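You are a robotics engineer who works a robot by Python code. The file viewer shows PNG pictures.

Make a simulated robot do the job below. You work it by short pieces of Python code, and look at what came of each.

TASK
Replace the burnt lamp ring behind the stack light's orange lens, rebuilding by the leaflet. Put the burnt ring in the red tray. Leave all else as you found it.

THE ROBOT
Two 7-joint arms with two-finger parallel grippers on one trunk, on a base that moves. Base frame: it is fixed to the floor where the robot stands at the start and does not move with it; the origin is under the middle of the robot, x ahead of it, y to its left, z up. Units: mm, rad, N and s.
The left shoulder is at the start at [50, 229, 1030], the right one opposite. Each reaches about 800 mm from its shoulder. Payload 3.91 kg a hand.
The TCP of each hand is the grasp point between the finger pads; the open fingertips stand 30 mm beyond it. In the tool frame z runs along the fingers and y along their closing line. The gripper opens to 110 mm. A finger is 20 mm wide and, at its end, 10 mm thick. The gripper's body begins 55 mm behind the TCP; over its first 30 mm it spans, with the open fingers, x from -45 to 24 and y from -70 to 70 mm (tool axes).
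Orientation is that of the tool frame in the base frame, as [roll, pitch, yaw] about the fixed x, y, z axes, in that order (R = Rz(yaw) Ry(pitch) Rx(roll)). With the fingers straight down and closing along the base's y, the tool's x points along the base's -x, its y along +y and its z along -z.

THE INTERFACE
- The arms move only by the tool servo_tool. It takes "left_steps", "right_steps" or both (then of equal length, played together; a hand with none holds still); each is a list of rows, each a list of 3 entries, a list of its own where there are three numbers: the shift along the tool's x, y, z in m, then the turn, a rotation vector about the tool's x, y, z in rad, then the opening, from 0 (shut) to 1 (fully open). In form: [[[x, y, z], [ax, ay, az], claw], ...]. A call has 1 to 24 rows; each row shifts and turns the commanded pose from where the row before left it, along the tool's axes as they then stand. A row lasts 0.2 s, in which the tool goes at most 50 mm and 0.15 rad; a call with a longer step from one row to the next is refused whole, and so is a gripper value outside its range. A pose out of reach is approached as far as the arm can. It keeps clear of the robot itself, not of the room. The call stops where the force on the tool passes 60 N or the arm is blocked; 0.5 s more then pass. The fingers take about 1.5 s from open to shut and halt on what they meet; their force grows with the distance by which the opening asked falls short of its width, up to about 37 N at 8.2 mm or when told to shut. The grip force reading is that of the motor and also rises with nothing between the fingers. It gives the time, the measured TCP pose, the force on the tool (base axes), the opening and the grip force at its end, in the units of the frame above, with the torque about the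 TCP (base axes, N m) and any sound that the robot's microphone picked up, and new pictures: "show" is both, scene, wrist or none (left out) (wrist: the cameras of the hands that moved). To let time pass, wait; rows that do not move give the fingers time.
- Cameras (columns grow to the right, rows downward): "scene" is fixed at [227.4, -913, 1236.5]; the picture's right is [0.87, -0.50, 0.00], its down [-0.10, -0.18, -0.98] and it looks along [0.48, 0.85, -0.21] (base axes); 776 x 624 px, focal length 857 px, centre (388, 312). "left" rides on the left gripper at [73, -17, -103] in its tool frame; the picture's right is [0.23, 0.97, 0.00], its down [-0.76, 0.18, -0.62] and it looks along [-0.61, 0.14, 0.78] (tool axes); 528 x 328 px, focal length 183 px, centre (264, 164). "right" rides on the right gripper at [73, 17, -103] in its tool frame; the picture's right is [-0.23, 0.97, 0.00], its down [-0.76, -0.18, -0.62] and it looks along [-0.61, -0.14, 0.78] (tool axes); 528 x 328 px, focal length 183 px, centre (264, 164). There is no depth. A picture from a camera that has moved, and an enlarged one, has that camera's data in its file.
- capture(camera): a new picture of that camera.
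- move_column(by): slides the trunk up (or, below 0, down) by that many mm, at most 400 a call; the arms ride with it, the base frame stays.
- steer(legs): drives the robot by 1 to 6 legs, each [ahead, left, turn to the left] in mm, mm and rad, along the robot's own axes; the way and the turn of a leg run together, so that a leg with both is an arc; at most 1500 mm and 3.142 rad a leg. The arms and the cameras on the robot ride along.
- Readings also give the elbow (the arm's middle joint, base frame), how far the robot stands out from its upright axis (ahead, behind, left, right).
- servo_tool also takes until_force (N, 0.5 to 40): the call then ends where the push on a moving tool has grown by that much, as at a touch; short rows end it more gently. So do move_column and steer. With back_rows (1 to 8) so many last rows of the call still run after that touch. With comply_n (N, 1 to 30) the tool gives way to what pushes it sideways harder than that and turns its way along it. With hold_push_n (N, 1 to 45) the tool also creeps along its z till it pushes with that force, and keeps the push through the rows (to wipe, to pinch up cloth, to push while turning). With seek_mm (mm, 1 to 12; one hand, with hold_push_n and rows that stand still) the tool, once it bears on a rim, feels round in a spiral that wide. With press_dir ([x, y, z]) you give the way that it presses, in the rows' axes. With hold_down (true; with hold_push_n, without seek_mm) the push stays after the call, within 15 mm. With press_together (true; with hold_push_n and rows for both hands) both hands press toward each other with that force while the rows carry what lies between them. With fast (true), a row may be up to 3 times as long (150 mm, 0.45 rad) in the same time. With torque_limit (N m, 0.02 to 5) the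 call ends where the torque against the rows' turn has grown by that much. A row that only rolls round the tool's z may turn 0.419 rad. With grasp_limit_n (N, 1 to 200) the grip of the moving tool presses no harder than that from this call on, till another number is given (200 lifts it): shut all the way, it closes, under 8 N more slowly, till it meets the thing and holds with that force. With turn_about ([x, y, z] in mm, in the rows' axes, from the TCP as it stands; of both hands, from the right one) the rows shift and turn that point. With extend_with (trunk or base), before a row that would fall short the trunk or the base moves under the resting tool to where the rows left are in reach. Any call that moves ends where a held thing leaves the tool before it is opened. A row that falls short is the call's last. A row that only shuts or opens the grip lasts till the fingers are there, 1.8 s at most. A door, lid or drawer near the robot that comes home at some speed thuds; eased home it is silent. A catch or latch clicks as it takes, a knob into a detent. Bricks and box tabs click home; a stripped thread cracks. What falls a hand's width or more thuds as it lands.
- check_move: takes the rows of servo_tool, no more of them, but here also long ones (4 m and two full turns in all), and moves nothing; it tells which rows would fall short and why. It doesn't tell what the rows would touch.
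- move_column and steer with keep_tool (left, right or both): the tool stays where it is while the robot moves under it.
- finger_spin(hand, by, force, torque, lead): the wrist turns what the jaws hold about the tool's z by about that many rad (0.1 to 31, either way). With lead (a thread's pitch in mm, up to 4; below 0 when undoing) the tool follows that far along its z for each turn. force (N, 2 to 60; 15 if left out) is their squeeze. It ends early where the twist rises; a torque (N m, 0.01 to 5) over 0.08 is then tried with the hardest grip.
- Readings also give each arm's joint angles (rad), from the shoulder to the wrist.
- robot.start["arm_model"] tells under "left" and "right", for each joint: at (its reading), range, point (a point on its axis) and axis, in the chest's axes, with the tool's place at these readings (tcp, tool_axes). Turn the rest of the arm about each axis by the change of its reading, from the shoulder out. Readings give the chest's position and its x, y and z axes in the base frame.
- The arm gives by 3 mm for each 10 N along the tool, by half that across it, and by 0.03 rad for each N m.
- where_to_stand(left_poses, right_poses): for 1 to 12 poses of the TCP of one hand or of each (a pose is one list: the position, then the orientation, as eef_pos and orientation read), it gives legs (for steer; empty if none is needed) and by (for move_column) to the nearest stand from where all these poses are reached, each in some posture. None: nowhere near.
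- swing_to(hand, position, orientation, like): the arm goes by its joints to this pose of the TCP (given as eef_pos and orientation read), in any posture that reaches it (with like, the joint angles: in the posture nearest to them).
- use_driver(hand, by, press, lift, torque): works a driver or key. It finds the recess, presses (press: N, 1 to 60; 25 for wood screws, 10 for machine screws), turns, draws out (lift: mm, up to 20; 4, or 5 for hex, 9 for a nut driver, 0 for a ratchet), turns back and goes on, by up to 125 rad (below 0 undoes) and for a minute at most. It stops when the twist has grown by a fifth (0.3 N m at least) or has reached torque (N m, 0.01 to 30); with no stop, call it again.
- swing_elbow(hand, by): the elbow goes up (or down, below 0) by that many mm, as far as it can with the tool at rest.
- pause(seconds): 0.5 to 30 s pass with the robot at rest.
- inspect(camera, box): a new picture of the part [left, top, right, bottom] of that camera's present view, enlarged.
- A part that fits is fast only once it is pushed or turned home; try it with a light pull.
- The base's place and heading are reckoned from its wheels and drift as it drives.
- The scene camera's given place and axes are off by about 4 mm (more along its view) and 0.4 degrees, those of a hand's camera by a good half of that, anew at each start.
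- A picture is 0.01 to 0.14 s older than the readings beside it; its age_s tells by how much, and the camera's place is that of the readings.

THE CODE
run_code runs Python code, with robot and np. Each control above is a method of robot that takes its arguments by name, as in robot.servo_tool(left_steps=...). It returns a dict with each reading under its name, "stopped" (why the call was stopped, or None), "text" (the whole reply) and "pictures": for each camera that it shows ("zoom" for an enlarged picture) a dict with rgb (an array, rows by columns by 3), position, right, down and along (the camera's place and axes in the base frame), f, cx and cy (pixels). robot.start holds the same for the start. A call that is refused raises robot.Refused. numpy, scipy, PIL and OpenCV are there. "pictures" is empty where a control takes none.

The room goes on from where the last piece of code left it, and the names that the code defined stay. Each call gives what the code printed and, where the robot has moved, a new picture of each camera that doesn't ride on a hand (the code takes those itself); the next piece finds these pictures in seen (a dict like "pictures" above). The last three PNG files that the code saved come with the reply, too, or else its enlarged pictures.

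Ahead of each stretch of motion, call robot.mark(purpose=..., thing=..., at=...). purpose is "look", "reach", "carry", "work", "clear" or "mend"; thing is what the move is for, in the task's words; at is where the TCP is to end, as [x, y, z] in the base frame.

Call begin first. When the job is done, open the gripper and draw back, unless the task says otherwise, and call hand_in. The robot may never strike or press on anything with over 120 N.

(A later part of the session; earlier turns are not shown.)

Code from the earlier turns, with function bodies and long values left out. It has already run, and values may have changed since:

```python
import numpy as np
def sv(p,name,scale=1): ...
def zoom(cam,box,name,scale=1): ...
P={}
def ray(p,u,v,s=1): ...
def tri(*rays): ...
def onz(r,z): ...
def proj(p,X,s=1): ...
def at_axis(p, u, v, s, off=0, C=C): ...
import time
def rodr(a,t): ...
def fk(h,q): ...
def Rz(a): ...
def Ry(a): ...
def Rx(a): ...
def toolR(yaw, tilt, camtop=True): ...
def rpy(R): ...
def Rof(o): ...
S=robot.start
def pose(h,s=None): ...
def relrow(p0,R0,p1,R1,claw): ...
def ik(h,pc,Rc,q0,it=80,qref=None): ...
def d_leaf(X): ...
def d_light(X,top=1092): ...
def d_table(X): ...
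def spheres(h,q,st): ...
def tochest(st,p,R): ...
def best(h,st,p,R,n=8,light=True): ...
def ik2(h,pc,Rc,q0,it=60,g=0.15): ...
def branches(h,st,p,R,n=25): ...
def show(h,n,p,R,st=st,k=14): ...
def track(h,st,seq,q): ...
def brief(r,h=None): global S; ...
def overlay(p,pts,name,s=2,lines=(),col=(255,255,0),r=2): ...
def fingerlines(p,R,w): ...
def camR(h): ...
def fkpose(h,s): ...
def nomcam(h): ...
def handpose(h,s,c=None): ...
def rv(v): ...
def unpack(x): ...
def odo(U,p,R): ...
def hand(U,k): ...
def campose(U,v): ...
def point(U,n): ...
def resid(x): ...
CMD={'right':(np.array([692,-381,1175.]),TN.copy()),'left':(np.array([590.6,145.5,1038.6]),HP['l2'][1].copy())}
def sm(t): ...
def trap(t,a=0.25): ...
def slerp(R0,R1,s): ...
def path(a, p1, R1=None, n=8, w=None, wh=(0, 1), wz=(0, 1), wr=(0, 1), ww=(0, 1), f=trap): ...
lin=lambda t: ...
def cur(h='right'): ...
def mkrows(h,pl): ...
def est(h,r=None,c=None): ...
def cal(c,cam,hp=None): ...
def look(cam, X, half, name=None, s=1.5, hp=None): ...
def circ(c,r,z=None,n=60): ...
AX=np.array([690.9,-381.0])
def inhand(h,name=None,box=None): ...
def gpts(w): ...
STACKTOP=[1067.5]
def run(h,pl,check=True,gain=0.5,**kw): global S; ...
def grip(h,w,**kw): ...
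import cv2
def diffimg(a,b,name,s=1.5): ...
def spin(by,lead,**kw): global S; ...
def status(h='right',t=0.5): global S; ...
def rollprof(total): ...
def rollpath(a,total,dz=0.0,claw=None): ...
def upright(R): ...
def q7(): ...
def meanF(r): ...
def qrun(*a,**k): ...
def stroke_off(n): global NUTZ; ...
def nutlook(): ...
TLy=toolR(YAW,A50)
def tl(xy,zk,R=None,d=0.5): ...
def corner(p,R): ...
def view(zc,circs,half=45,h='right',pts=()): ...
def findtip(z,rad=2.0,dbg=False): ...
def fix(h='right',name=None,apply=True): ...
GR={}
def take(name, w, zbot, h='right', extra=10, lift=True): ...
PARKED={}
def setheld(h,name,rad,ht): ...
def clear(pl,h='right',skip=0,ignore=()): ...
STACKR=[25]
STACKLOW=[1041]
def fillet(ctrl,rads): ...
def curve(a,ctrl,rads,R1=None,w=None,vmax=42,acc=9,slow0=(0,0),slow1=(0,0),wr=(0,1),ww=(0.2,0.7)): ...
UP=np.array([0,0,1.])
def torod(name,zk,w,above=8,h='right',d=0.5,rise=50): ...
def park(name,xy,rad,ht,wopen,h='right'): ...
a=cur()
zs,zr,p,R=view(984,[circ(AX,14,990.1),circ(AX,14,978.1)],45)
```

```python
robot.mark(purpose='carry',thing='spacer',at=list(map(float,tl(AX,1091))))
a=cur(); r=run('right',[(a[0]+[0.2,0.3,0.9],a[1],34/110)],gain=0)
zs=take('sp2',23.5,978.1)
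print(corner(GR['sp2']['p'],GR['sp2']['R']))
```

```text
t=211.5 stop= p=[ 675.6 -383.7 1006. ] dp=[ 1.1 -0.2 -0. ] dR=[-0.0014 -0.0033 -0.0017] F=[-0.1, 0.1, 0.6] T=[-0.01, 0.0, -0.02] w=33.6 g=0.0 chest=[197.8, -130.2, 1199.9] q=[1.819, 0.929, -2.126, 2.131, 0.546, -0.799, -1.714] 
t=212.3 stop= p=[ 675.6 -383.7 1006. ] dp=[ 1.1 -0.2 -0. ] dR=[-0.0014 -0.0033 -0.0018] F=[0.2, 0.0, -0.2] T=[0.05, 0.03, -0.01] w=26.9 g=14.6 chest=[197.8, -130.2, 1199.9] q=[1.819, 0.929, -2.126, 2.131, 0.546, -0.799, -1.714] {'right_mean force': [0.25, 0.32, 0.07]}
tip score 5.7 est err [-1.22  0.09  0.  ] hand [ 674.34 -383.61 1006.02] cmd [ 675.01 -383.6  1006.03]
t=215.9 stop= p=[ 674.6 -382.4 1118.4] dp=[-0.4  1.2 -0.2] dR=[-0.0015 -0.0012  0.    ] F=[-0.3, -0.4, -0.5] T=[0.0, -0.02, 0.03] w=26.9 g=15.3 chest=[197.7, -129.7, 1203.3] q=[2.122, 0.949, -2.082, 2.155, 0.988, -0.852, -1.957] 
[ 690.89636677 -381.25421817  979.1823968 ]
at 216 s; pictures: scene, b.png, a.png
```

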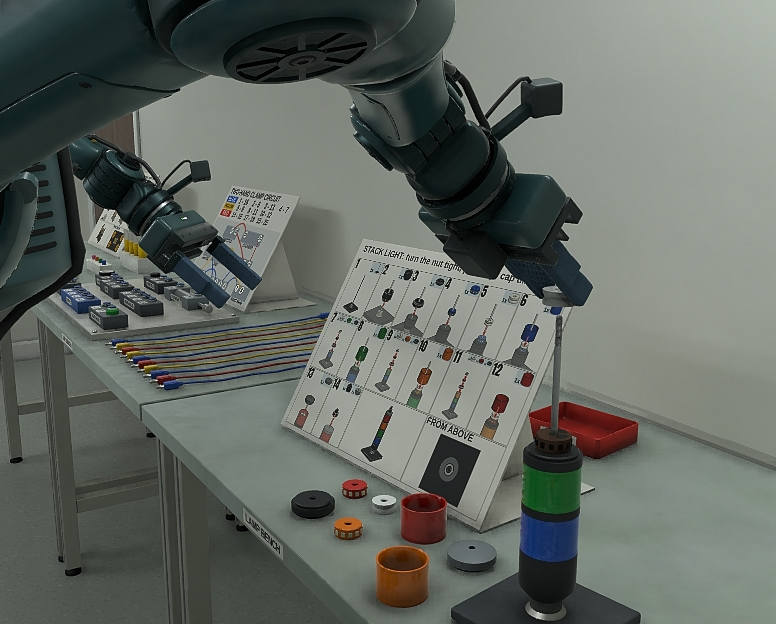

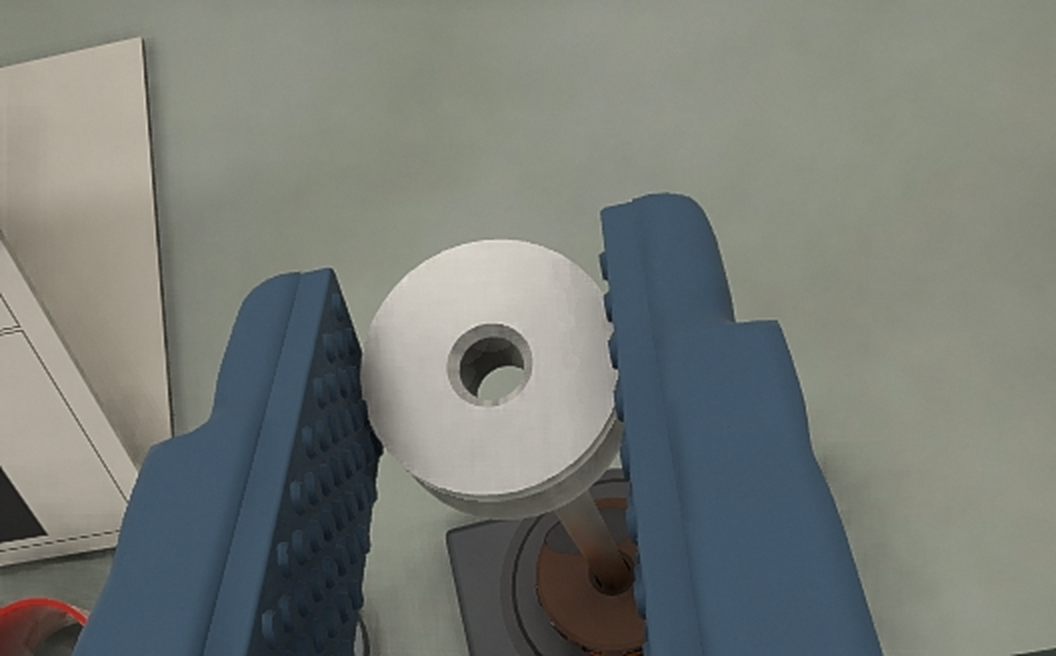

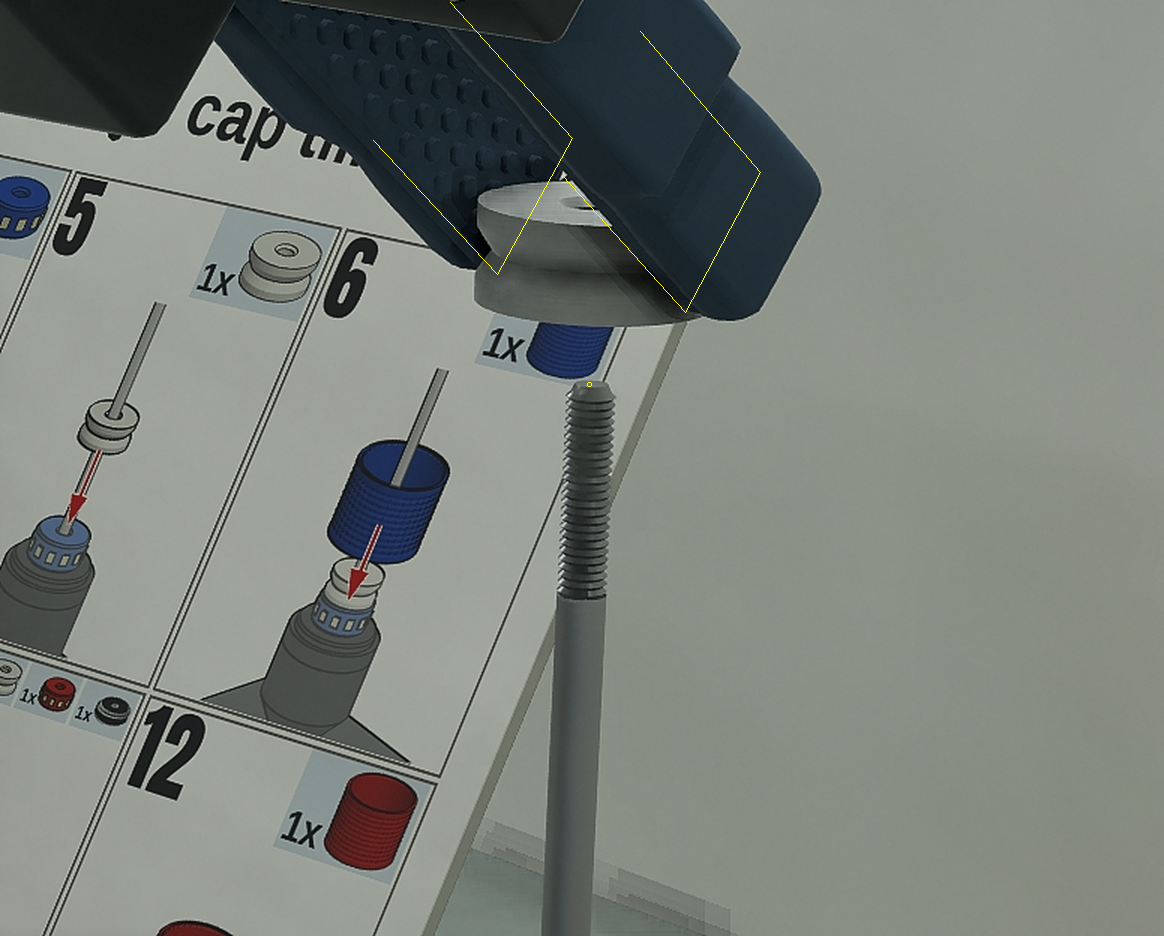

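```python
zt=look('scene',[1040,-40,815],110,'a.png'); P['tray2']=zt
st_=cal(P['s_tray'],'scene')
print(onz(ray(st_,485,700,1.5),800),onz(ray(st_,795,570,1.5),800))
for z in (828,832,836): print(z,onz(ray(st_,490,542,1.5),z),onz(ray(st_,800,412,1.5),z),onz(ray(P['tray1'],700,118,1.5),z),onz(ray(P['tray1'],320,250,1.5),z))
s0=cal(P['s0'],'scene'); sl=cal(P['s_low'],'scene')
print('leaflet',onz(ray(sl,215,460,1.5),800),onz(ray(sl,820,225,1.5),800),onz(ray(s0,281,427),802))
br=onz(ray(s0,481,529),802); bl=onz(ray(s0,281,427),802); e=(bl-br)/np.linalg.norm(bl-br)
for name,uv,b in (('tr',(583,279),br),('tl',(362,240),bl)):
    o,d=ray(s0,*uv); t=((b-o)@e)/(d@e); print(name,(o+t*d).round(1))
print('edge',onz(ray(s0,141,405),800),onz(ray(s0,370,622),800),'wall',onz(ray(s0,775,470),800),onz(ray(s0,640,425),800))
```

```text
[ 999.8 -123.3  800. ] [1090.7 -105.9  800. ]
828 [ 999.9 -122.1  828. ] [1093.5 -101.9  828. ] [1066.5   20.3  828. ] [986.7   3.6 828. ]
832 [ 992.3 -129.8  832. ] [1085.  -109.8  832. ] [1058.2   11.2  832. ] [979.2  -5.3 832. ]
836 [ 984.7 -137.5  836. ] [1076.4 -117.7  836. ] [1049.9    2.1  836. ] [971.7 -14.2 836. ]
leaflet [ 741. -216.  800.] [ 930.  -192.1  800. ] [684.  195.5 802. ]
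tr [ 897.7 -186.7 1062.1]
tl [ 831.7  218.1 1063.3]
edge [534.7 402.4 800. ] [ 555.9 -302.5  800. ] wall [1173.6 -262.7  800. ] [1148.8  -55.2  800. ]
at 216 s; pictures: a.png
```

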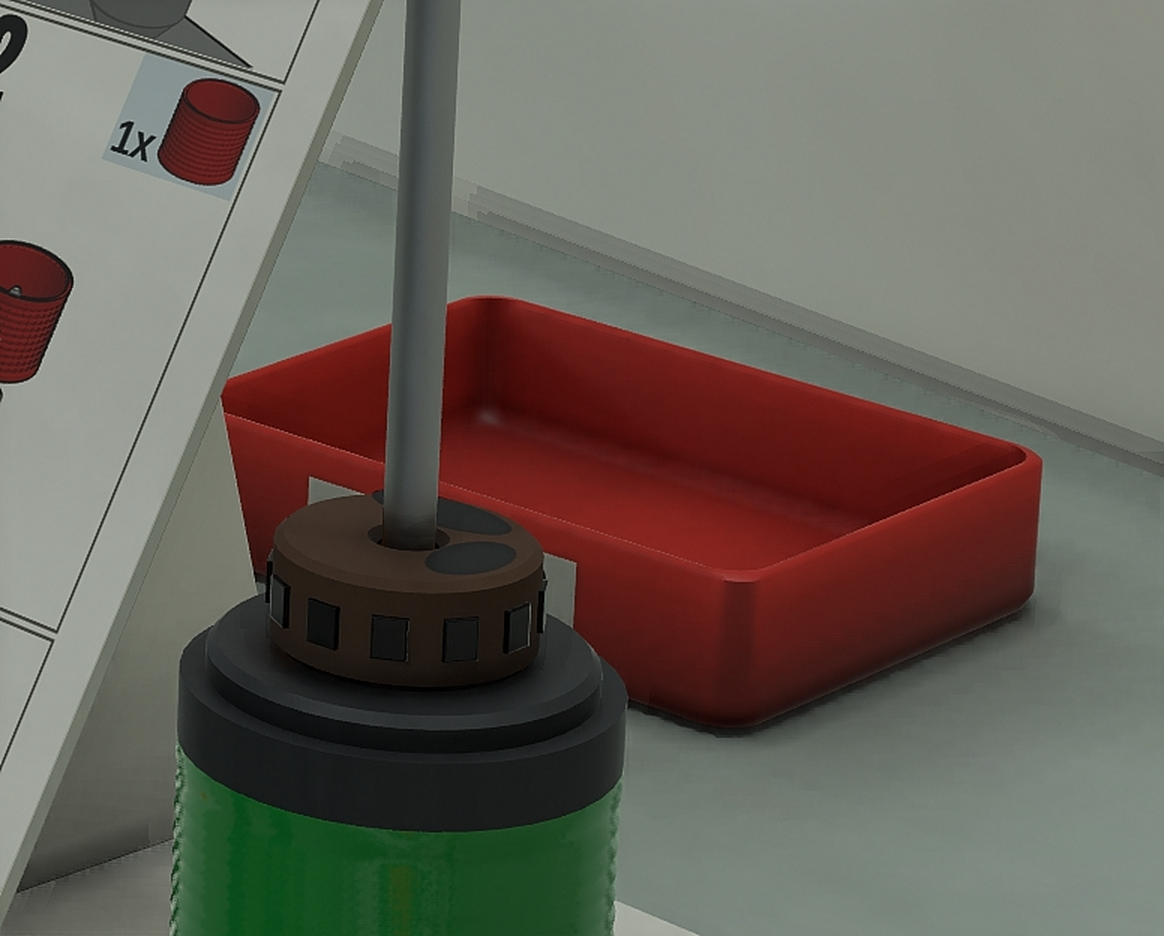

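```python
Lb=np.array([744.5,-213,800]); Le=np.array([-0.155,0.988,0]); Ln=np.array([0.988,0.155,0]); TRI=np.array([[0,0],[157,264],[190,0]])
TC=np.array([1031,-53.]); TA=np.array([-0.215,0.977])
t0=time.time()
for tilt in (40,50):
  for bx in (270,310,350):
    res=[]
    for by in (-200,-100,0):
      for hd in (-0.9,-1.3):
        for yaw,off in ((-1.355,-20),(-0.9,-10),(1.79,20)):
            R=toolR(yaw,np.radians(tilt)); p=tl(TC+TA*off,806,R)
            b=best('left',(bx,by,hd,1270),p,R,3)
            if b: res.append((float(b[0]),by,hd,yaw,b[1].tolist()))
    res.sort(key=lambda x:-x[0]); print(tilt,bx,res[:2])
print(time.time()-t0)
```

```text
40 270 [(-10.4, 0, -1.3, -0.9, [0.88, 1.53, -2.18, 1.16, 1.33, 0.38, -2.44]), (-15.7, -100, -1.3, -1.355, [0.15, 1.33, -1.88, 0.56, 1.02, 1.07, -2.21])]
40 310 [(31.9, 0, -1.3, -1.355, [1.11, 1.47, -2.54, 1.05, 0.96, 0.7, -2.36]), (6.7, 0, -1.3, -0.9, [0.08, 1.59, -1.38, 1.36, -1.47, -0.38, 0.31])]
40 350 [(45.4, 0, -1.3, -1.355, [0.84, 1.58, -2.16, 1.27, -2.18, -0.56, 0.63]), (34.5, -200, -1.3, 1.79, [0.11, 1.47, -1.29, 1.01, 1.75, -1.11, -0.55])]
50 270 [(-21.1, 0, -1.3, -1.355, [0.49, 1.28, -2.1, 0.63, -1.99, -1.02, 0.84]), (-31.7, 0, -1.3, -0.9, [-0.27, 1.47, -1.03, 1.14, -1.6, -0.55, 0.43])]
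50 310 [(13.7, 0, -1.3, -1.355, [0.32, 1.43, -1.76, 0.96, 1.08, 0.87, -2.49]), (-11.6, 0, -1.3, -0.9, [0.41, 1.54, -1.82, 1.34, -1.32, -0.65, 0.2])]
50 350 [(38.1, 0, -1.3, -1.355, [-0.65, 1.48, -0.69, 1.19, -2.08, -0.75, 0.49]), (20.7, -200, -1.3, 1.79, [0.99, 0.77, 2.54, 0.85, 0.45, 0.96, 1.97])]
4.6298863887786865
at 216 s; pictures: none, as the robot has not moved
```

```python
def findcirc(z,xy,circs,search=4.0,name=None,mask=None,s=2):
    img=cv2.GaussianBlur(np.asarray(z['rgb']).astype(np.float32),(0,0),0.9); H,W=img.shape[:2]
    def score(offs):
        tot=np.zeros(len(offs))
        for ra,zz in circs:
            c=np.r_[xy,zz]; n=int(np.clip(ra*8,40,160)); X=circ(c,ra,n=n)
            pu=proj(z,X); pc=proj(z,c); nr=pu-pc; nr/=np.linalg.norm(nr,axis=1)[:,None]
            Pp=proj(z,X[None]+np.c_[offs,np.zeros(len(offs))][:,None,:])-0.5
            def sm_(k):
                Q=(Pp+k*nr).astype(np.float32); return cv2.remap(img,Q[...,0],Q[...,1],cv2.INTER_LINEAR,borderMode=cv2.BORDER_REPLICATE)
            g=np.linalg.norm(sm_(1.2)-sm_(-1.2),axis=-1)
            ok=(Pp[...,0]>2)&(Pp[...,0]<W-3)&(Pp[...,1]>2)&(Pp[...,1]<H-3)
            if mask is not None: ok=ok&mask(X,pu)[None]
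            tot+=(np.sqrt(np.minimum(g,120))*ok).sum(1)/n*np.sqrt(ra)
        return tot
    o=np.zeros(2)
    for rng_,stp in ((search,0.2),(0.3,0.04)):
        g=np.arange(-rng_,rng_+1e-6,stp); offs=o+np.stack(np.meshgrid(g,g),-1).reshape(-1,2)
        sc=score(offs); o=offs[sc.argmax()]
    c=np.asarray(xy)+o
    if name: overlay(z,[],name,s,[circ(c,ra,zz) for ra,zz in circs],col=(0,255,255))
    return c
SHAPE=dict(lid=[(25,12.1),(3.5,15.8)],rlens=[(25,36),(23.2,36)],olens=[(25,36),(23.2,36)],sp1=[(14,12),(4.6,12)],sp2=[(14,12),(4.6,12)],rring=[(14.2,13),(4.6,13)],new=[(14.2,13),(4.6,13)],burnt=[(14.2,13),(4.6,13)],div=[(21,16),(4.6,16),(25,12)],nut=[(12.3,14.1),(3.3,14.1)],cap=[(3.8,14.7),(7.5,10.8)])
def locate(name,xy,zbot,h='right',pic='b.png',search=4):
    p,R=est(h,S,P['last_'+h]); sh=[(ra,zbot+dz) for ra,dz in SHAPE[name]]
    z=look(h,[*xy,sh[0][1]],max(40,sh[0][0]*2.1),hp=(p,R)); c=findcirc(z,xy,sh,search,pic)
    return c,p,R
STACKTOP[0]=978.1
park('sp2',(612,-207),14,12,40)
robot.mark(purpose='reach',thing='new lamp ring',at=list(map(float,tl(PARKED['spare'][0],801.5))))
a=cur(); Q=tl(PARKED['spare'][0],817)
pl=curve(a,[a[0]+UP*32,Q+UP*16,Q],[(16,25),(25,14)],TLy,46,vmax=25)
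print(len(pl)); m=clear(pl); assert m['parts']>3
r=run('right',pl)
c,p,R=locate('new',PARKED['spare'][0],800); print('ring',c,'corner',corner(p,R))
```

```text
15 rows
clearance {'light': 9.9, 'leaf': 116.6, 'table': 3.3, 'parts': 13.8}
t=219.3 stop= p=[ 595.8 -208.7  832. ] dp=[0.3 0.9 0.6] dR=[ 0.0005 -0.001  -0.0023] F=[0.8, -0.5, 0.1] T=[0.0, -0.01, 0.02] w=26.9 g=14.9 chest=[196.9, -130.6, 1205.1] q=[1.311, 0.286, -2.229, 1.963, 0.059, -1.274, -1.124] 
t=220.8 stop=stopped in row 5 (right hand): the force on the tool changed by as much as was asked; the  p=[ 595.4 -208.8  827.7] dp=[-0.2  0.4  3.9] dR=[-0.      0.0002 -0.0011] F=[0.8, 1.0, 0.1] T=[-0.06, 0.02, 0.01] w=26.9 g=14.3 chest=[196.8, -130.6, 1205.1] q=[1.302, 0.284, -2.232, 1.951, 0.052, -1.269, -1.121] 
touch z error -0.3
t=221.3 stop= p=[ 595.5 -208.8  827.6] dp=[ 0.1 -0.  -0. ] dR=[-0.      0.     -0.0001] F=[-0.1, 0.5, -0.4] T=[-0.01, 0.01, 0.0] w=40.0 g=0.0 chest=[196.8, -130.6, 1205.1] q=[1.302, 0.284, -2.232, 1.951, 0.052, -1.269, -1.121] {'right_mean force': [0.21, 0.0, -0.09]}
7
clearance {'light': 93.3, 'leaf': 107.4, 'table': 1.8, 'parts': 5.3}
t=223.2 stop= p=[ 601.9 -145.1  844. ] dp=[0.2 0.5 0.1] dR=[-0.0024 -0.0012 -0.0045] F=[-0.1, 0.1, 1.0] T=[-0.01, 0.0, -0.02] w=46.1 g=0.2 chest=[196.8, -130.6, 1205.1] q=[1.283, 0.112, -2.138, 1.861, 0.175, -1.339, -1.173] 
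ring [ 618.78 -143.42] corner [ 618.33997264 -142.79037429  817.07096224]
at 223 s; pictures: scene, c.png, b.png
```

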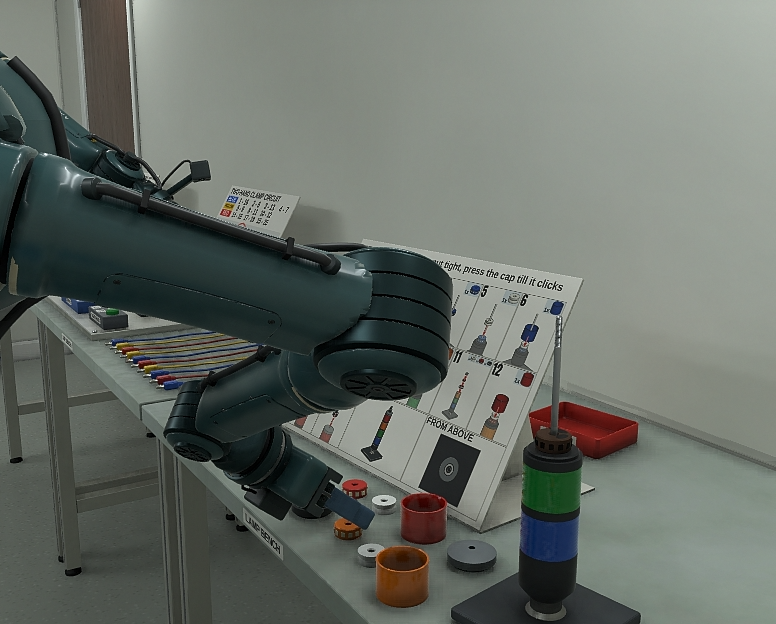

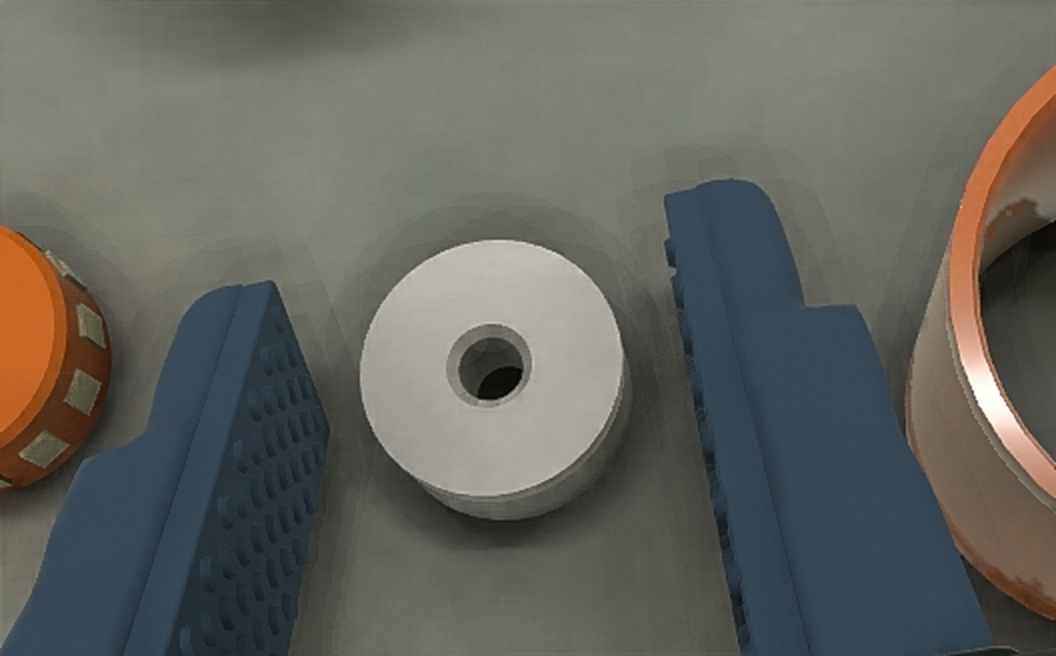

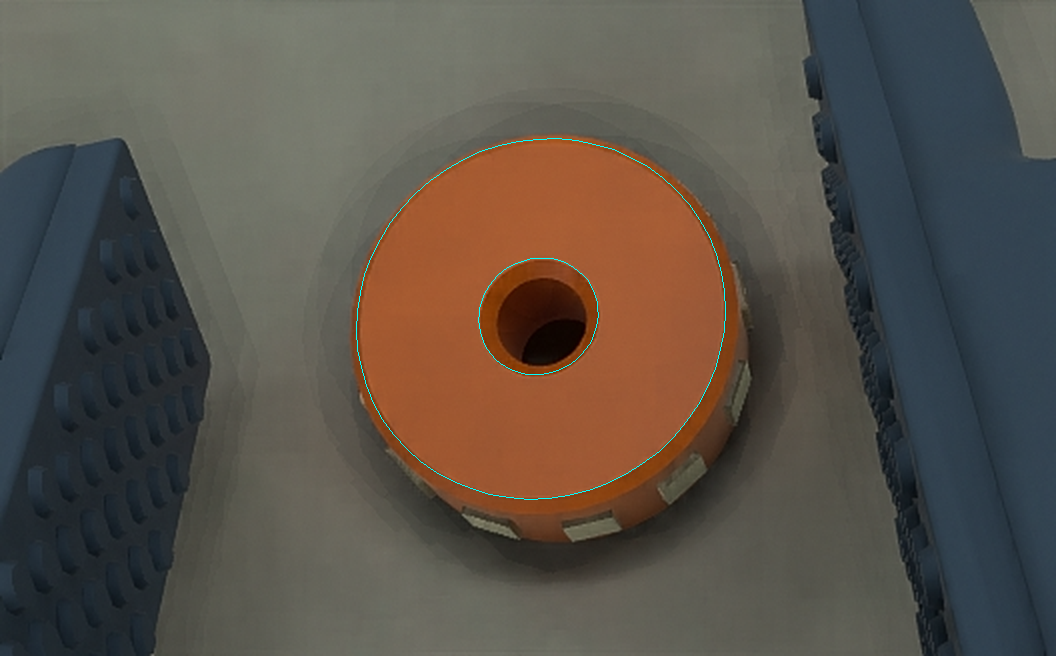

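```python
YL=-0.98; TLl=toolR(YL,np.radians(40)); FWl=np.array([np.cos(YL),np.sin(YL),0])
P['last_left']=robot.capture(camera='left')['pictures']['left']
CMD['left']=est('left',S,P['last_left']); print(CMD['left'][0].round(1),S['left_joint angles'])
a=cur('left'); Q=tl(AX,976,TLl)
pl=curve(a,[np.array([600,-40,1105.]),Q-FWl*100+UP*55,Q-FWl*45+UP*2,Q],[(70,70),(60,35),(30,20)],TLl,50,slow1=(30,14),wr=(0,0.7))
print(len(pl)); m=clear(pl,'left')
print(robot.check_move(left_steps=mkrows('left',pl))['text'])
stn=(S['chest position'][0],S['chest position'][1],np.arctan2(S['chest axes'][0][1],S['chest axes'][0][0]),S['chest position'][2])
XR,rR=spheres('right',S['right_joint angles'],stn); q=np.array(S['left_joint angles'])
for p,R,c in pl:
    q,ok=ik('left',*tochest(stn,p,R),q); X,r_=spheres('left',q,stn)
    D=np.linalg.norm(X[:,None]-XR[None],axis=2)-r_[:,None]-rR[None]
    print(p.round(),ok,q.round(2),'arms',D.min().round(),'leaf',(d_leaf(X)-r_).min().round())
```

```text
[ 591.3  146.2 1038.5] [0.365, 2.143, -0.906, 2.417, -0.045, 0.063, -1.527]
19
clearance {'light': 9.2, 'leaf': 141.7, 'table': 175.4, 'parts': 160.1}
left hand would fall short: row 5, 12, 13, 14, 15, 16, 17, 18, 19 (row 5: joint 4 at its end (1 is at the shoulder); short by 31.0 mm and 0.017 rad; another posture of the arm reaches the last pose; with extend_with the robot looks for a place from which the rows are in reach)
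[ 592.  139. 1041.] True [ 0.33  2.15 -0.86  2.43 -0.04  0.05 -1.52] arms 253.0 leaf 199.0
[ 592.  124. 1046.] True [ 0.24  2.17 -0.75  2.45 -0.02  0.02 -1.49] arms 243.0 leaf 201.0
[ 593.  101. 1055.] True [ 0.13  2.21 -0.59  2.48  0.02 -0.02 -1.44] arms 227.0 leaf 206.0
[ 595.   69. 1066.] False [ 0.    2.27 -0.38  2.48  0.08 -0.07 -1.38] arms 215.0 leaf 207.0
[ 597.   31. 1080.] False [-0.12  2.36 -0.15  2.48  0.17 -0.12 -1.31] arms 197.0 leaf 212.0
[ 599.   -9. 1091.] False [-0.23  2.47  0.06  2.48  0.26 -0.16 -1.23] arms 175.0 leaf 223.0
[ 602.  -50. 1097.] False [-0.34  2.54  0.27  2.48  0.53 -0.22 -1.38] arms 147.0 leaf 234.0
[ 606.  -91. 1095.] True [-0.52  2.54  0.52  2.42  0.88 -0.35 -1.67] arms 127.0 leaf 234.0
[ 611. -132. 1089.] True [-0.74  2.54  0.78  2.34  1.03 -0.51 -1.83] arms 106.0 leaf 231.0
[ 615. -172. 1081.] False [-1.05  2.54  1.09  2.24  1.1  -0.74 -1.99] arms 85.0 leaf 227.0
[ 620. -213. 1074.] False [-1.12  2.54  1.19  2.14  1.11 -0.79 -2.02] arms 106.0 leaf 212.0
[ 625. -253. 1066.] False [-1.12  2.54  1.21  2.05  1.12 -0.79 -2.01] arms 135.0 leaf 195.0
[ 634. -289. 1052.] False [-1.12  2.54  1.2   1.98  1.09 -0.77 -1.97] arms 154.0 leaf 177.0
[ 646. -314. 1032.] False [-1.12  2.54  1.17  1.92  1.03 -0.74 -1.92] arms 163.0 leaf 158.0
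[ 658. -331. 1014.] False [-1.12  2.54  1.14  1.88  0.99 -0.71 -1.88] arms 172.0 leaf 142.0
[ 667. -346. 1007.] False [-1.12  2.54  1.13  1.84  0.98 -0.69 -1.87] arms 182.0 leaf 133.0
[ 675. -358. 1006.] False [-1.12  2.54  1.13  1.81  0.98 -0.69 -1.87] arms 192.0 leaf 129.0
[ 682. -367. 1006.] False [-1.12  2.54  1.13  1.79  0.99 -0.68 -1.88] arms 200.0 leaf 126.0
[ 685. -372. 1005.] False [-1.12  2.54  1.14  1.78  1.   -0.68 -1.88] arms 204.0 leaf 124.0
at 223 s; pictures: scene
```

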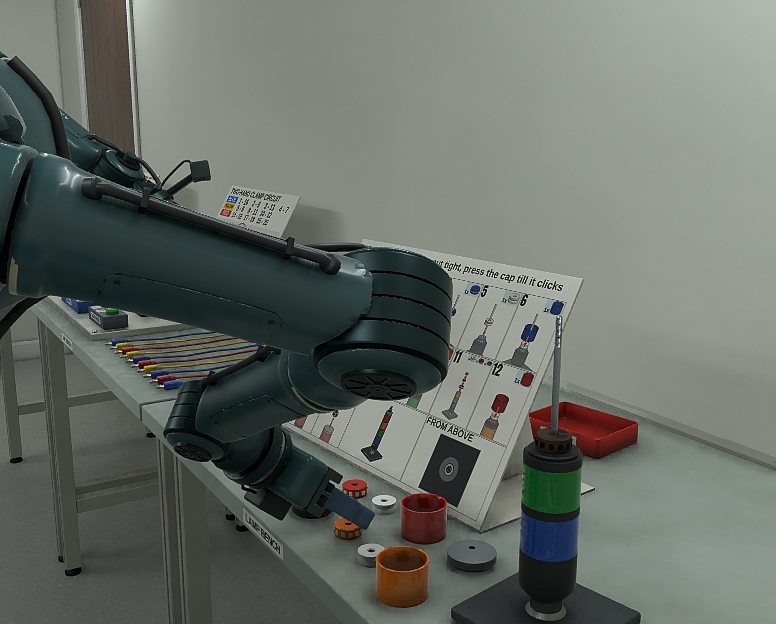

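```python
def simswing(h,q0,q1,stn,other=None,n=25):
    out=[]
    for t in np.linspace(0,1,n):
        q=np.array(q0)*(1-t)+np.array(q1)*t; X,r_=spheres(h,q,stn); p,R,_,_=fk(h,q); p=Rz(stn[2])@p+[stn[0],stn[1],stn[3]]; R=Rz(stn[2])@R
        G=p+gpts(110)@R.T
        d=[min((d_leaf(X)-r_).min(),d_leaf(G).min()),min((d_light(X)-r_).min(),d_light(G).min()),G[:,2].min()]
        if other is not None: d.append(min((np.linalg.norm(X[:,None]-other[0][None],axis=2)-r_[:,None]-other[1][None]).min(),(np.linalg.norm(G[:,None]-other[0][None],axis=2)-other[1][None]).min()))
        out.append(np.r_[p,d])
    return np.array(out)
for back,up in ((110,75),(170,100)):
    Pp=Q-FWl*back+UP*up
    q1,ok,mg=ik2('left',*tochest(stn,Pp,TLl),[1.6,0.3,-1.7,1.8,0.9,-0.8,-2.1],60,0.05); print(Pp.round(),q1.round(2),ok,mg)
    o=simswing('left',S['left_joint angles'],q1,stn,(XR,rR),13); print(o.round())
```

```text
[ 623. -280. 1080.] [ 1.73  0.32 -1.66  1.92  1.14 -1.01 -2.19] True 0.5907178520324381
[[ 590.  146. 1039.  140.  449. 1011.  200.]
 [ 620.  138. 1042.  117.  431. 1012.  202.]
 [ 648.  124. 1042.   96.  411. 1009.  198.]
 [ 673.  102. 1041.   77.  387. 1004.  188.]
 [ 695.   70. 1040.   62.  355.  999.  176.]
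 [ 711.   30. 1041.   53.  315.  997.  156.]
 [ 721.  -18. 1045.   51.  268.  999.  128.]
 [ 723.  -70. 1052.   59.  217. 1004.  106.]
 [ 716. -122. 1060.   75.  165. 1013.   96.]
 [ 701. -173. 1069.   99.  116. 1023.   95.]
 [ 678. -217. 1076.  127.   80. 1033.   95.]
 [ 651. -253. 1080.  157.   70. 1043.   65.]
 [ 623. -280. 1080.  188.   83. 1050.   34.]]
[ 590. -231. 1105.] [ 1.79  0.48 -1.62  2.15  1.19 -1.08 -2.14] True 0.36622178081321577
[[ 590.  146. 1039.  140.  449. 1011.  200.]
 [ 617.  135. 1046.  123.  428. 1016.  201.]
 [ 641.  119. 1051.  107.  407. 1018.  194.]
 [ 662.   96. 1055.   94.  382. 1018.  184.]
 [ 679.   66. 1059.   85.  352. 1019.  172.]
 [ 691.   29. 1065.   82.  314. 1022.  158.]
 [ 697.  -14. 1072.   85.  272. 1027.  140.]
 [ 695.  -59. 1081.   96.  228. 1035.  124.]
 [ 685. -105. 1091.  115.  184. 1044.  116.]
 [ 667. -148. 1099.  139.  148. 1054.  113.]
 [ 644. -184. 1105.  167.  126. 1063.  100.]
 [ 617. -212. 1107.  195.  125. 1070.   63.]
 [ 590. -231. 1105.  220.  138. 1075.   29.]]
at 223 s; pictures: none, as the robot has not moved
```

```python
print(S['right_elbow'])
for yl in (-0.98,-1.25,-1.45):
    Rl_=toolR(yl,np.radians(40)); f=np.array([np.cos(yl),np.sin(yl),0]); Q_=tl(AX,976,Rl_); q=[1.6,0.3,-1.7,1.8,0.9,-0.8,-2.1]
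    print(yl)
    for n,Pp in (('pre',Q_-f*100+UP*40),('grasp',Q_-UP*10),('lift',Q_+UP*116),('back',Q_+UP*116-f*100)):
        q,ok,mg=ik2('left',*tochest(stn,Pp,Rl_),q,60,0.05); o=simswing('left',q,q,stn,(XR,rR),2)[0]
        print('  ',n,ok,round(mg,2),q.round(2),o.round())
```

```text
[497.3, -429.6, 1106.9]
-0.98
   pre True 0.63 [ 1.66  0.29 -1.7   1.88  1.05 -0.98 -2.17] [ 629. -289. 1045.  168.   75. 1015.   21.]
   grasp True 0.42 [ 1.53  0.02 -1.73  1.39  1.09 -0.85 -2.37] [ 685. -372.  995.  160.    2.  965.   41.]
   lift True 0.43 [ 1.74  0.03 -1.58  1.39  1.33 -1.01 -2.48] [ 685. -372. 1121.  211.   30. 1091.   67.]
   back True 0.65 [ 1.79  0.3  -1.6   1.86  1.26 -1.06 -2.26] [ 629. -289. 1121.  206.   76. 1091.   48.]
-1.25
   pre True 0.28 [ 1.67  0.38 -1.73  1.77  1.37 -0.77 -2.73] [ 656. -276. 1045.  145.   75. 1015.   59.]
   grasp True 0.13 [ 1.52  0.06 -1.71  1.33  1.38 -0.73 -2.87] [ 687. -370.  995.  147.    2.  965.   59.]
   lift True 0.08 [ 1.65  0.06 -1.48  1.33  1.49 -1.   -2.93] [ 687. -370. 1121.  206.   30. 1091.   73.]
   back True 0.2 [ 1.67  0.39 -1.5   1.75  1.47 -1.   -2.8 ] [ 656. -276. 1121.  182.   76. 1091.   74.]
-1.45
   pre False 0.01 [ 1.48  0.4  -1.5   1.63  1.55 -0.91 -2.99] [ 678. -271. 1045.  126.   65. 1006.   81.]
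   grasp False 0.01 [ 1.43  0.06 -1.58  1.23  1.55 -0.81 -2.99] [ 690. -370.  995.  139.    2.  953.   70.]
   lift False 0.01 [ 1.56  0.04 -1.34  1.23  1.56 -1.09 -2.99] [ 690. -370. 1121.  198.   26. 1080.   76.]
   back False 0.01 [ 1.51  0.37 -1.29  1.61  1.56 -1.13 -2.99] [ 678. -271. 1121.  164.   69. 1082.   94.]
at 223 s; pictures: none, as the robot has not moved
```

```python
YL=-1.25; TLl=toolR(YL,np.radians(40)); FWl=np.array([np.cos(YL),np.sin(YL),0]); Q=tl(AX,976,TLl)
Pp=Q-FWl*115+UP*60
q1,ok,mg=ik2('left',*tochest(stn,Pp,TLl),[1.67,0.38,-1.73,1.77,-1.77,0.77,0.41],60,0.03); print(Pp.round(),q1.round(2),ok,mg)
o=simswing('left',S['left_joint angles'],q1,stn,(XR,rR),21); print(o[:,3:].min(0).round(), o[:,0].max().round())
assert ok and o[:,3].min()>25 and o[:,6].min()>40
robot.mark(purpose='reach',thing='burnt ring',at=list(map(float,Q-UP*10)))
r=brief(robot.swing_to(hand='left',position=list(map(float,Pp)),orientation=list(map(float,rpy(TLl))),like=list(map(float,q1))),'left')
P['last_left']=robot.capture(camera='left')['pictures']['left']
p,R=est('left',S,P['last_left']); CMD['left']=(0.5*(Pp+p),slerp(TLl,R,0.3))
sv(P['last_left'],'b.png',2)
fix('left',name='c.png')
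```

```text
[ 651. -261. 1065.] [ 1.61  0.44 -1.6   1.83 -1.79  0.89  0.39] True 0.6844207490085854
[120.  88. 989.  43.] 651.0
stopped=None | time=226.9 | L eef_pos=[651.4, -262.0, 1066.1] | L orientation=[3.139, -0.694, -1.248] | L ft_force=[0.1, 0.7, 0.0] | L ft_torque=[-0.01, 0.01, -0.01] | L width=110.2 | L finger_force=0.1 | L joint angles=[1.59, 0.436, -1.562, 1.827, -1.787, 0.925, 0.379] | L elbow=[587.4, 152.4, 1208.5] | chest position=[198.1, -129.9, 1201.2]
tip score 0.0 est err [-5.55  0.98  0.  ] hand [ 646.06 -260.95 1065.36] cmd [ 651.37 -261.62 1065.39]
at 227 s; pictures: scene, b.png, c.png
```

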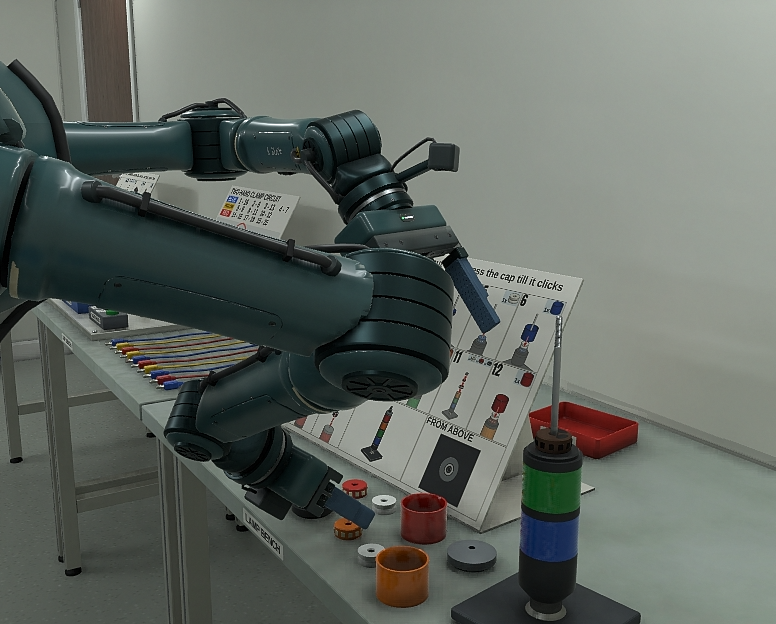

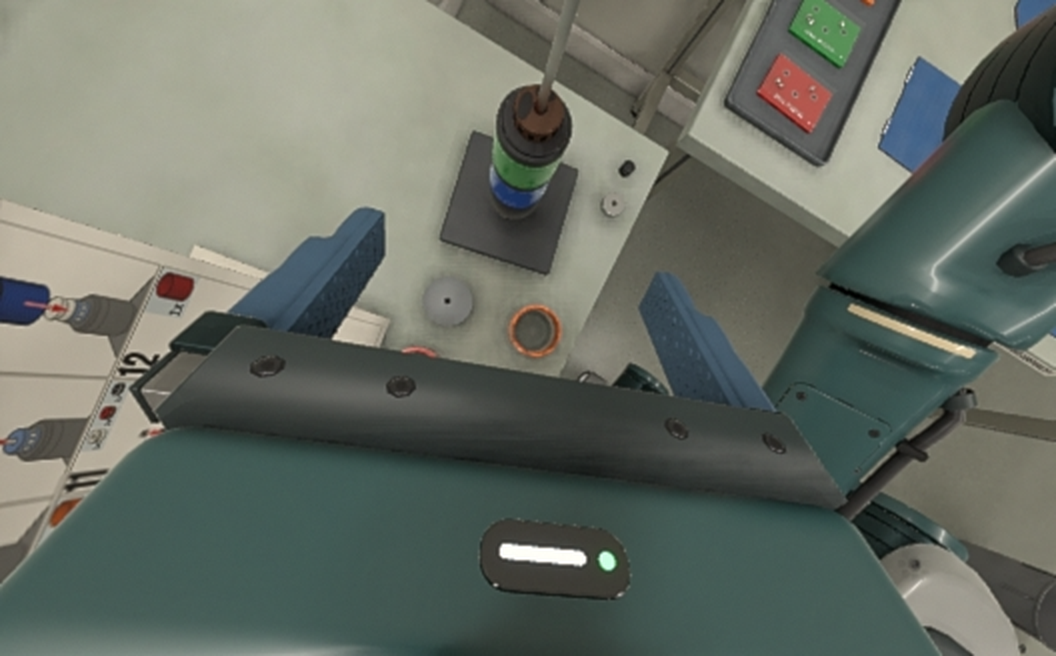

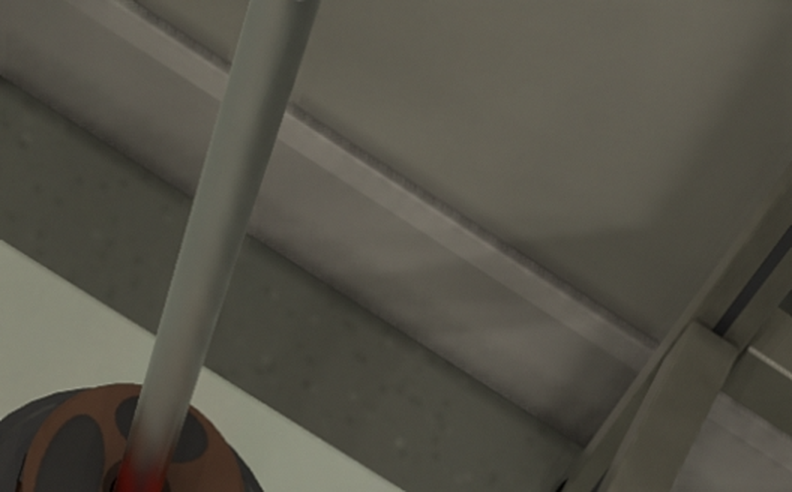

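```python
a=cur('left'); pl=curve(a,[Q-FWl*40+UP*6,Q],[(50,30)],TLl,52,slow1=(25,12),ww=(0,0.6))
m=clear(pl,'left'); assert m['light']>5
r=run('left',pl)
fix('left',name='c.png',apply=False)
c,p,R=locate('burnt',AX,965.1,'left','b.png'); print('ring',c,'corner',corner(p,R))
zs=look('scene',[*AX,982],45); overlay(zs,[],'a.png',1.5,fingerlines(p,R,S['left_width']+2))
```

```text
clearance {'light': 10.2, 'leaf': 150.8, 'table': 175.4, 'parts': 162.1}
t=229.0 stop= p=[ 687.2 -370.5 1005.6] dp=[-0.2 -0.1  0.2] dR=[ 0.0038  0.0017 -0.0015] F=[0.4, 0.1, 0.6] T=[0.03, 0.02, -0.02] w=52.3 g=0.1 chest=[198.1, -130.0, 1201.2] q=[1.471, 0.066, -1.597, 1.339, -1.819, 0.836, 0.25] 
tip score 6.6 est err [-1.07  0.59  0.  ] hand [ 686.1  -369.94 1005.62] cmd [ 687.28 -370.48 1005.51]
ring [ 691.92 -381.7 ] corner [ 690.7618733  -381.4496518   976.16328721]
at 229 s; pictures: scene, c.png, b.png, a.png
```

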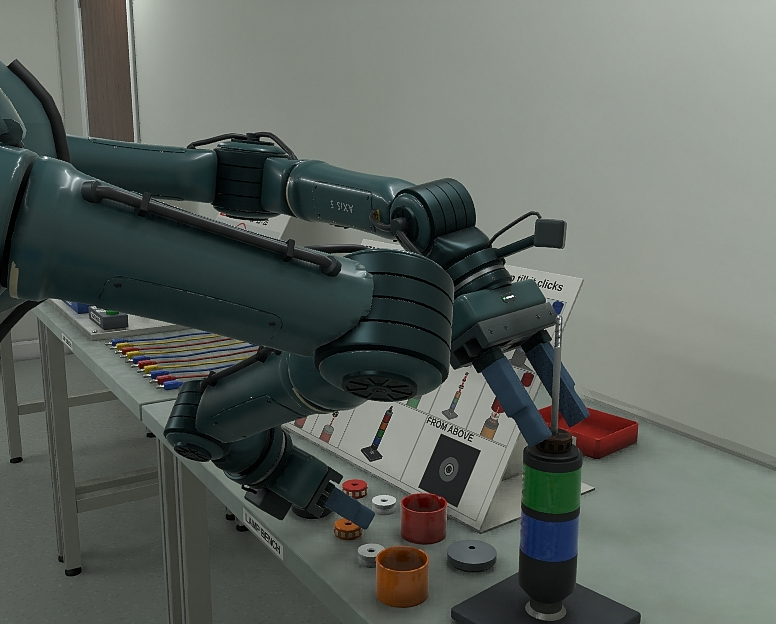

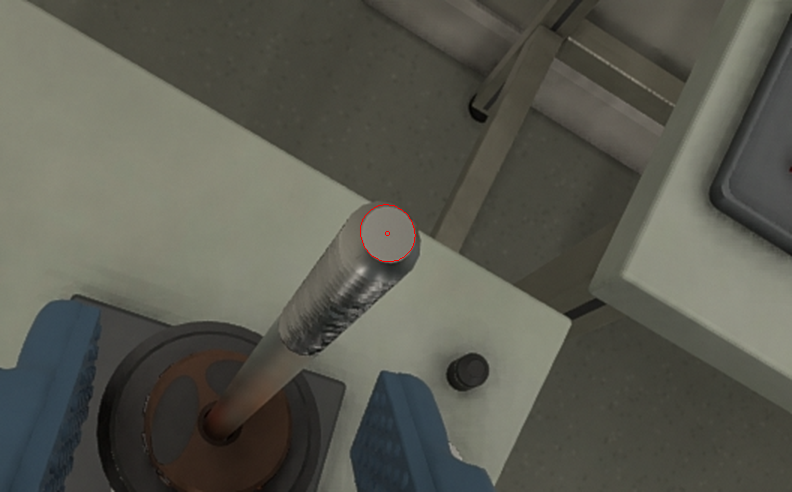

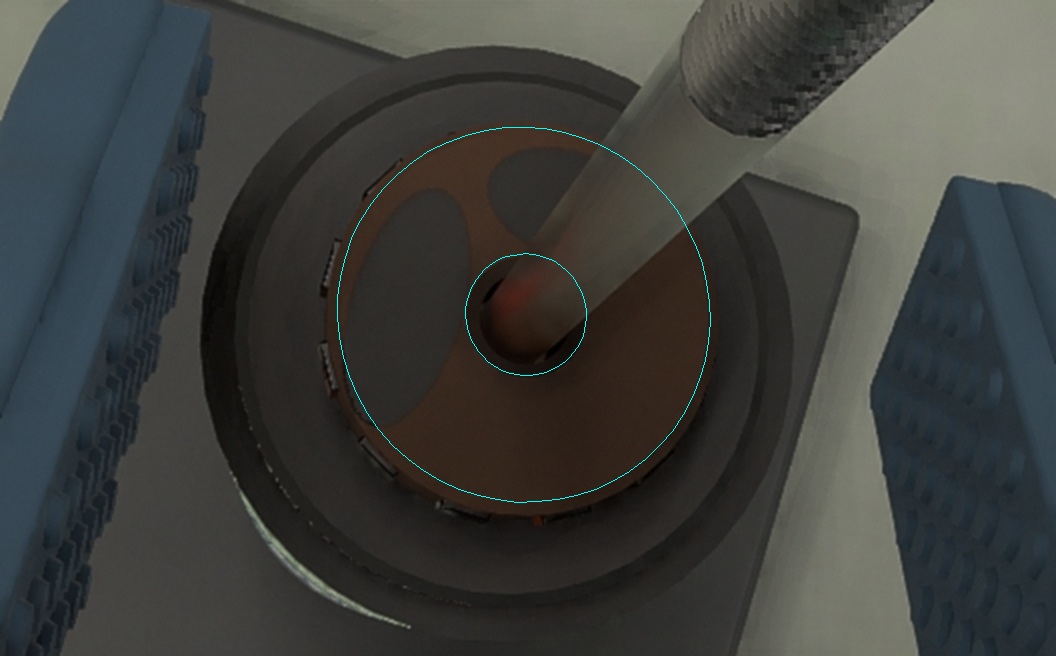

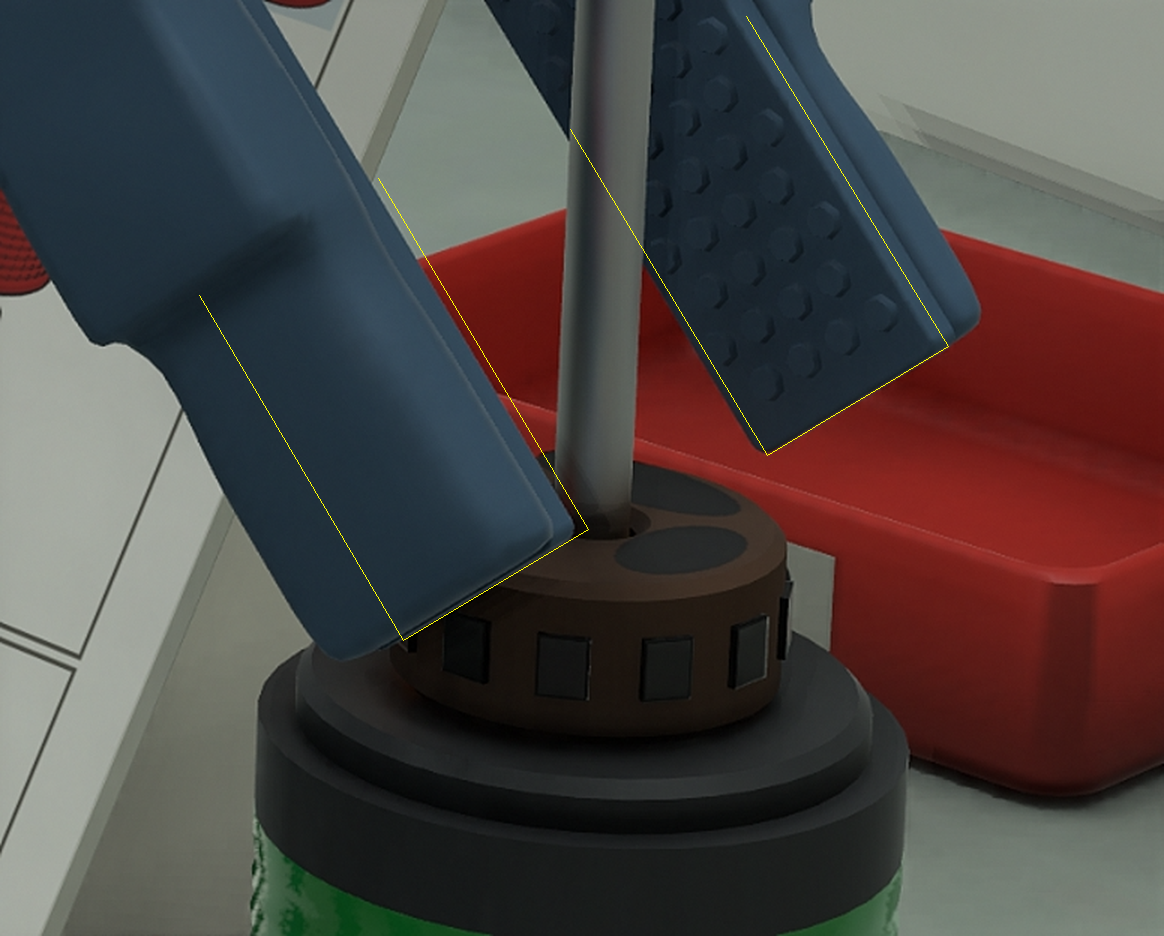

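```python
fix('left')
r=run('left',path(cur('left'),tl(AX,966.9,TLl,d=0),TLl,n=3,w=42,wh=(0,0.7),wr=(0,0.7)))
p,R=fix('left'); K=corner(p,R); print('corner',K.round(2),'lateral',((K[:2]-AX)@R[:2,1]).round(2))
assert abs((K[:2]-AX)@R[:2,1])<1.0 and K[2]>965.5
robot.mark(purpose='carry',thing='burnt ring',at=list(map(float,tl(AX,1093,TLl))))
zs=take('burnt',25.0,965.1,'left')
```

```text
tip score 6.4 est err [-1.07  0.59  0.  ] hand [ 686.1  -369.94 1005.62] cmd [ 687.28 -370.48 1005.51]
t=230.0 stop= p=[ 689.4 -370.5  996.1] dp=[ 2.2 -0.6 -0.2] dR=[-0.0014 -0.0067 -0.002 ] F=[0.5, 0.3, 0.0] T=[0.01, 0.0, 0.01] w=42.3 g=0.0 chest=[198.1, -129.9, 1201.2] q=[1.454, 0.066, -1.607, 1.332, -1.84, 0.813, 0.248] 
tip score 6.2 est err [-1.18  0.77  0.  ] hand [ 688.25 -369.78  996.13] cmd [ 688.33 -370.26  996.22]
corner [ 692.09 -380.86  966.76] lateral -1.18
Traceback (most recent call last):
  File "code65", line 5, in <module>
    assert abs((K[:2]-AX)@R[:2,1])<1.0 and K[2]>965.5
           ^^^^^^^^^^^^^^^^^^^^^^^^^^^^^^^^^^^^^^^^^^
AssertionError
at 230 s; pictures: scene, 466_zoom.png, 471_zoom.png
```

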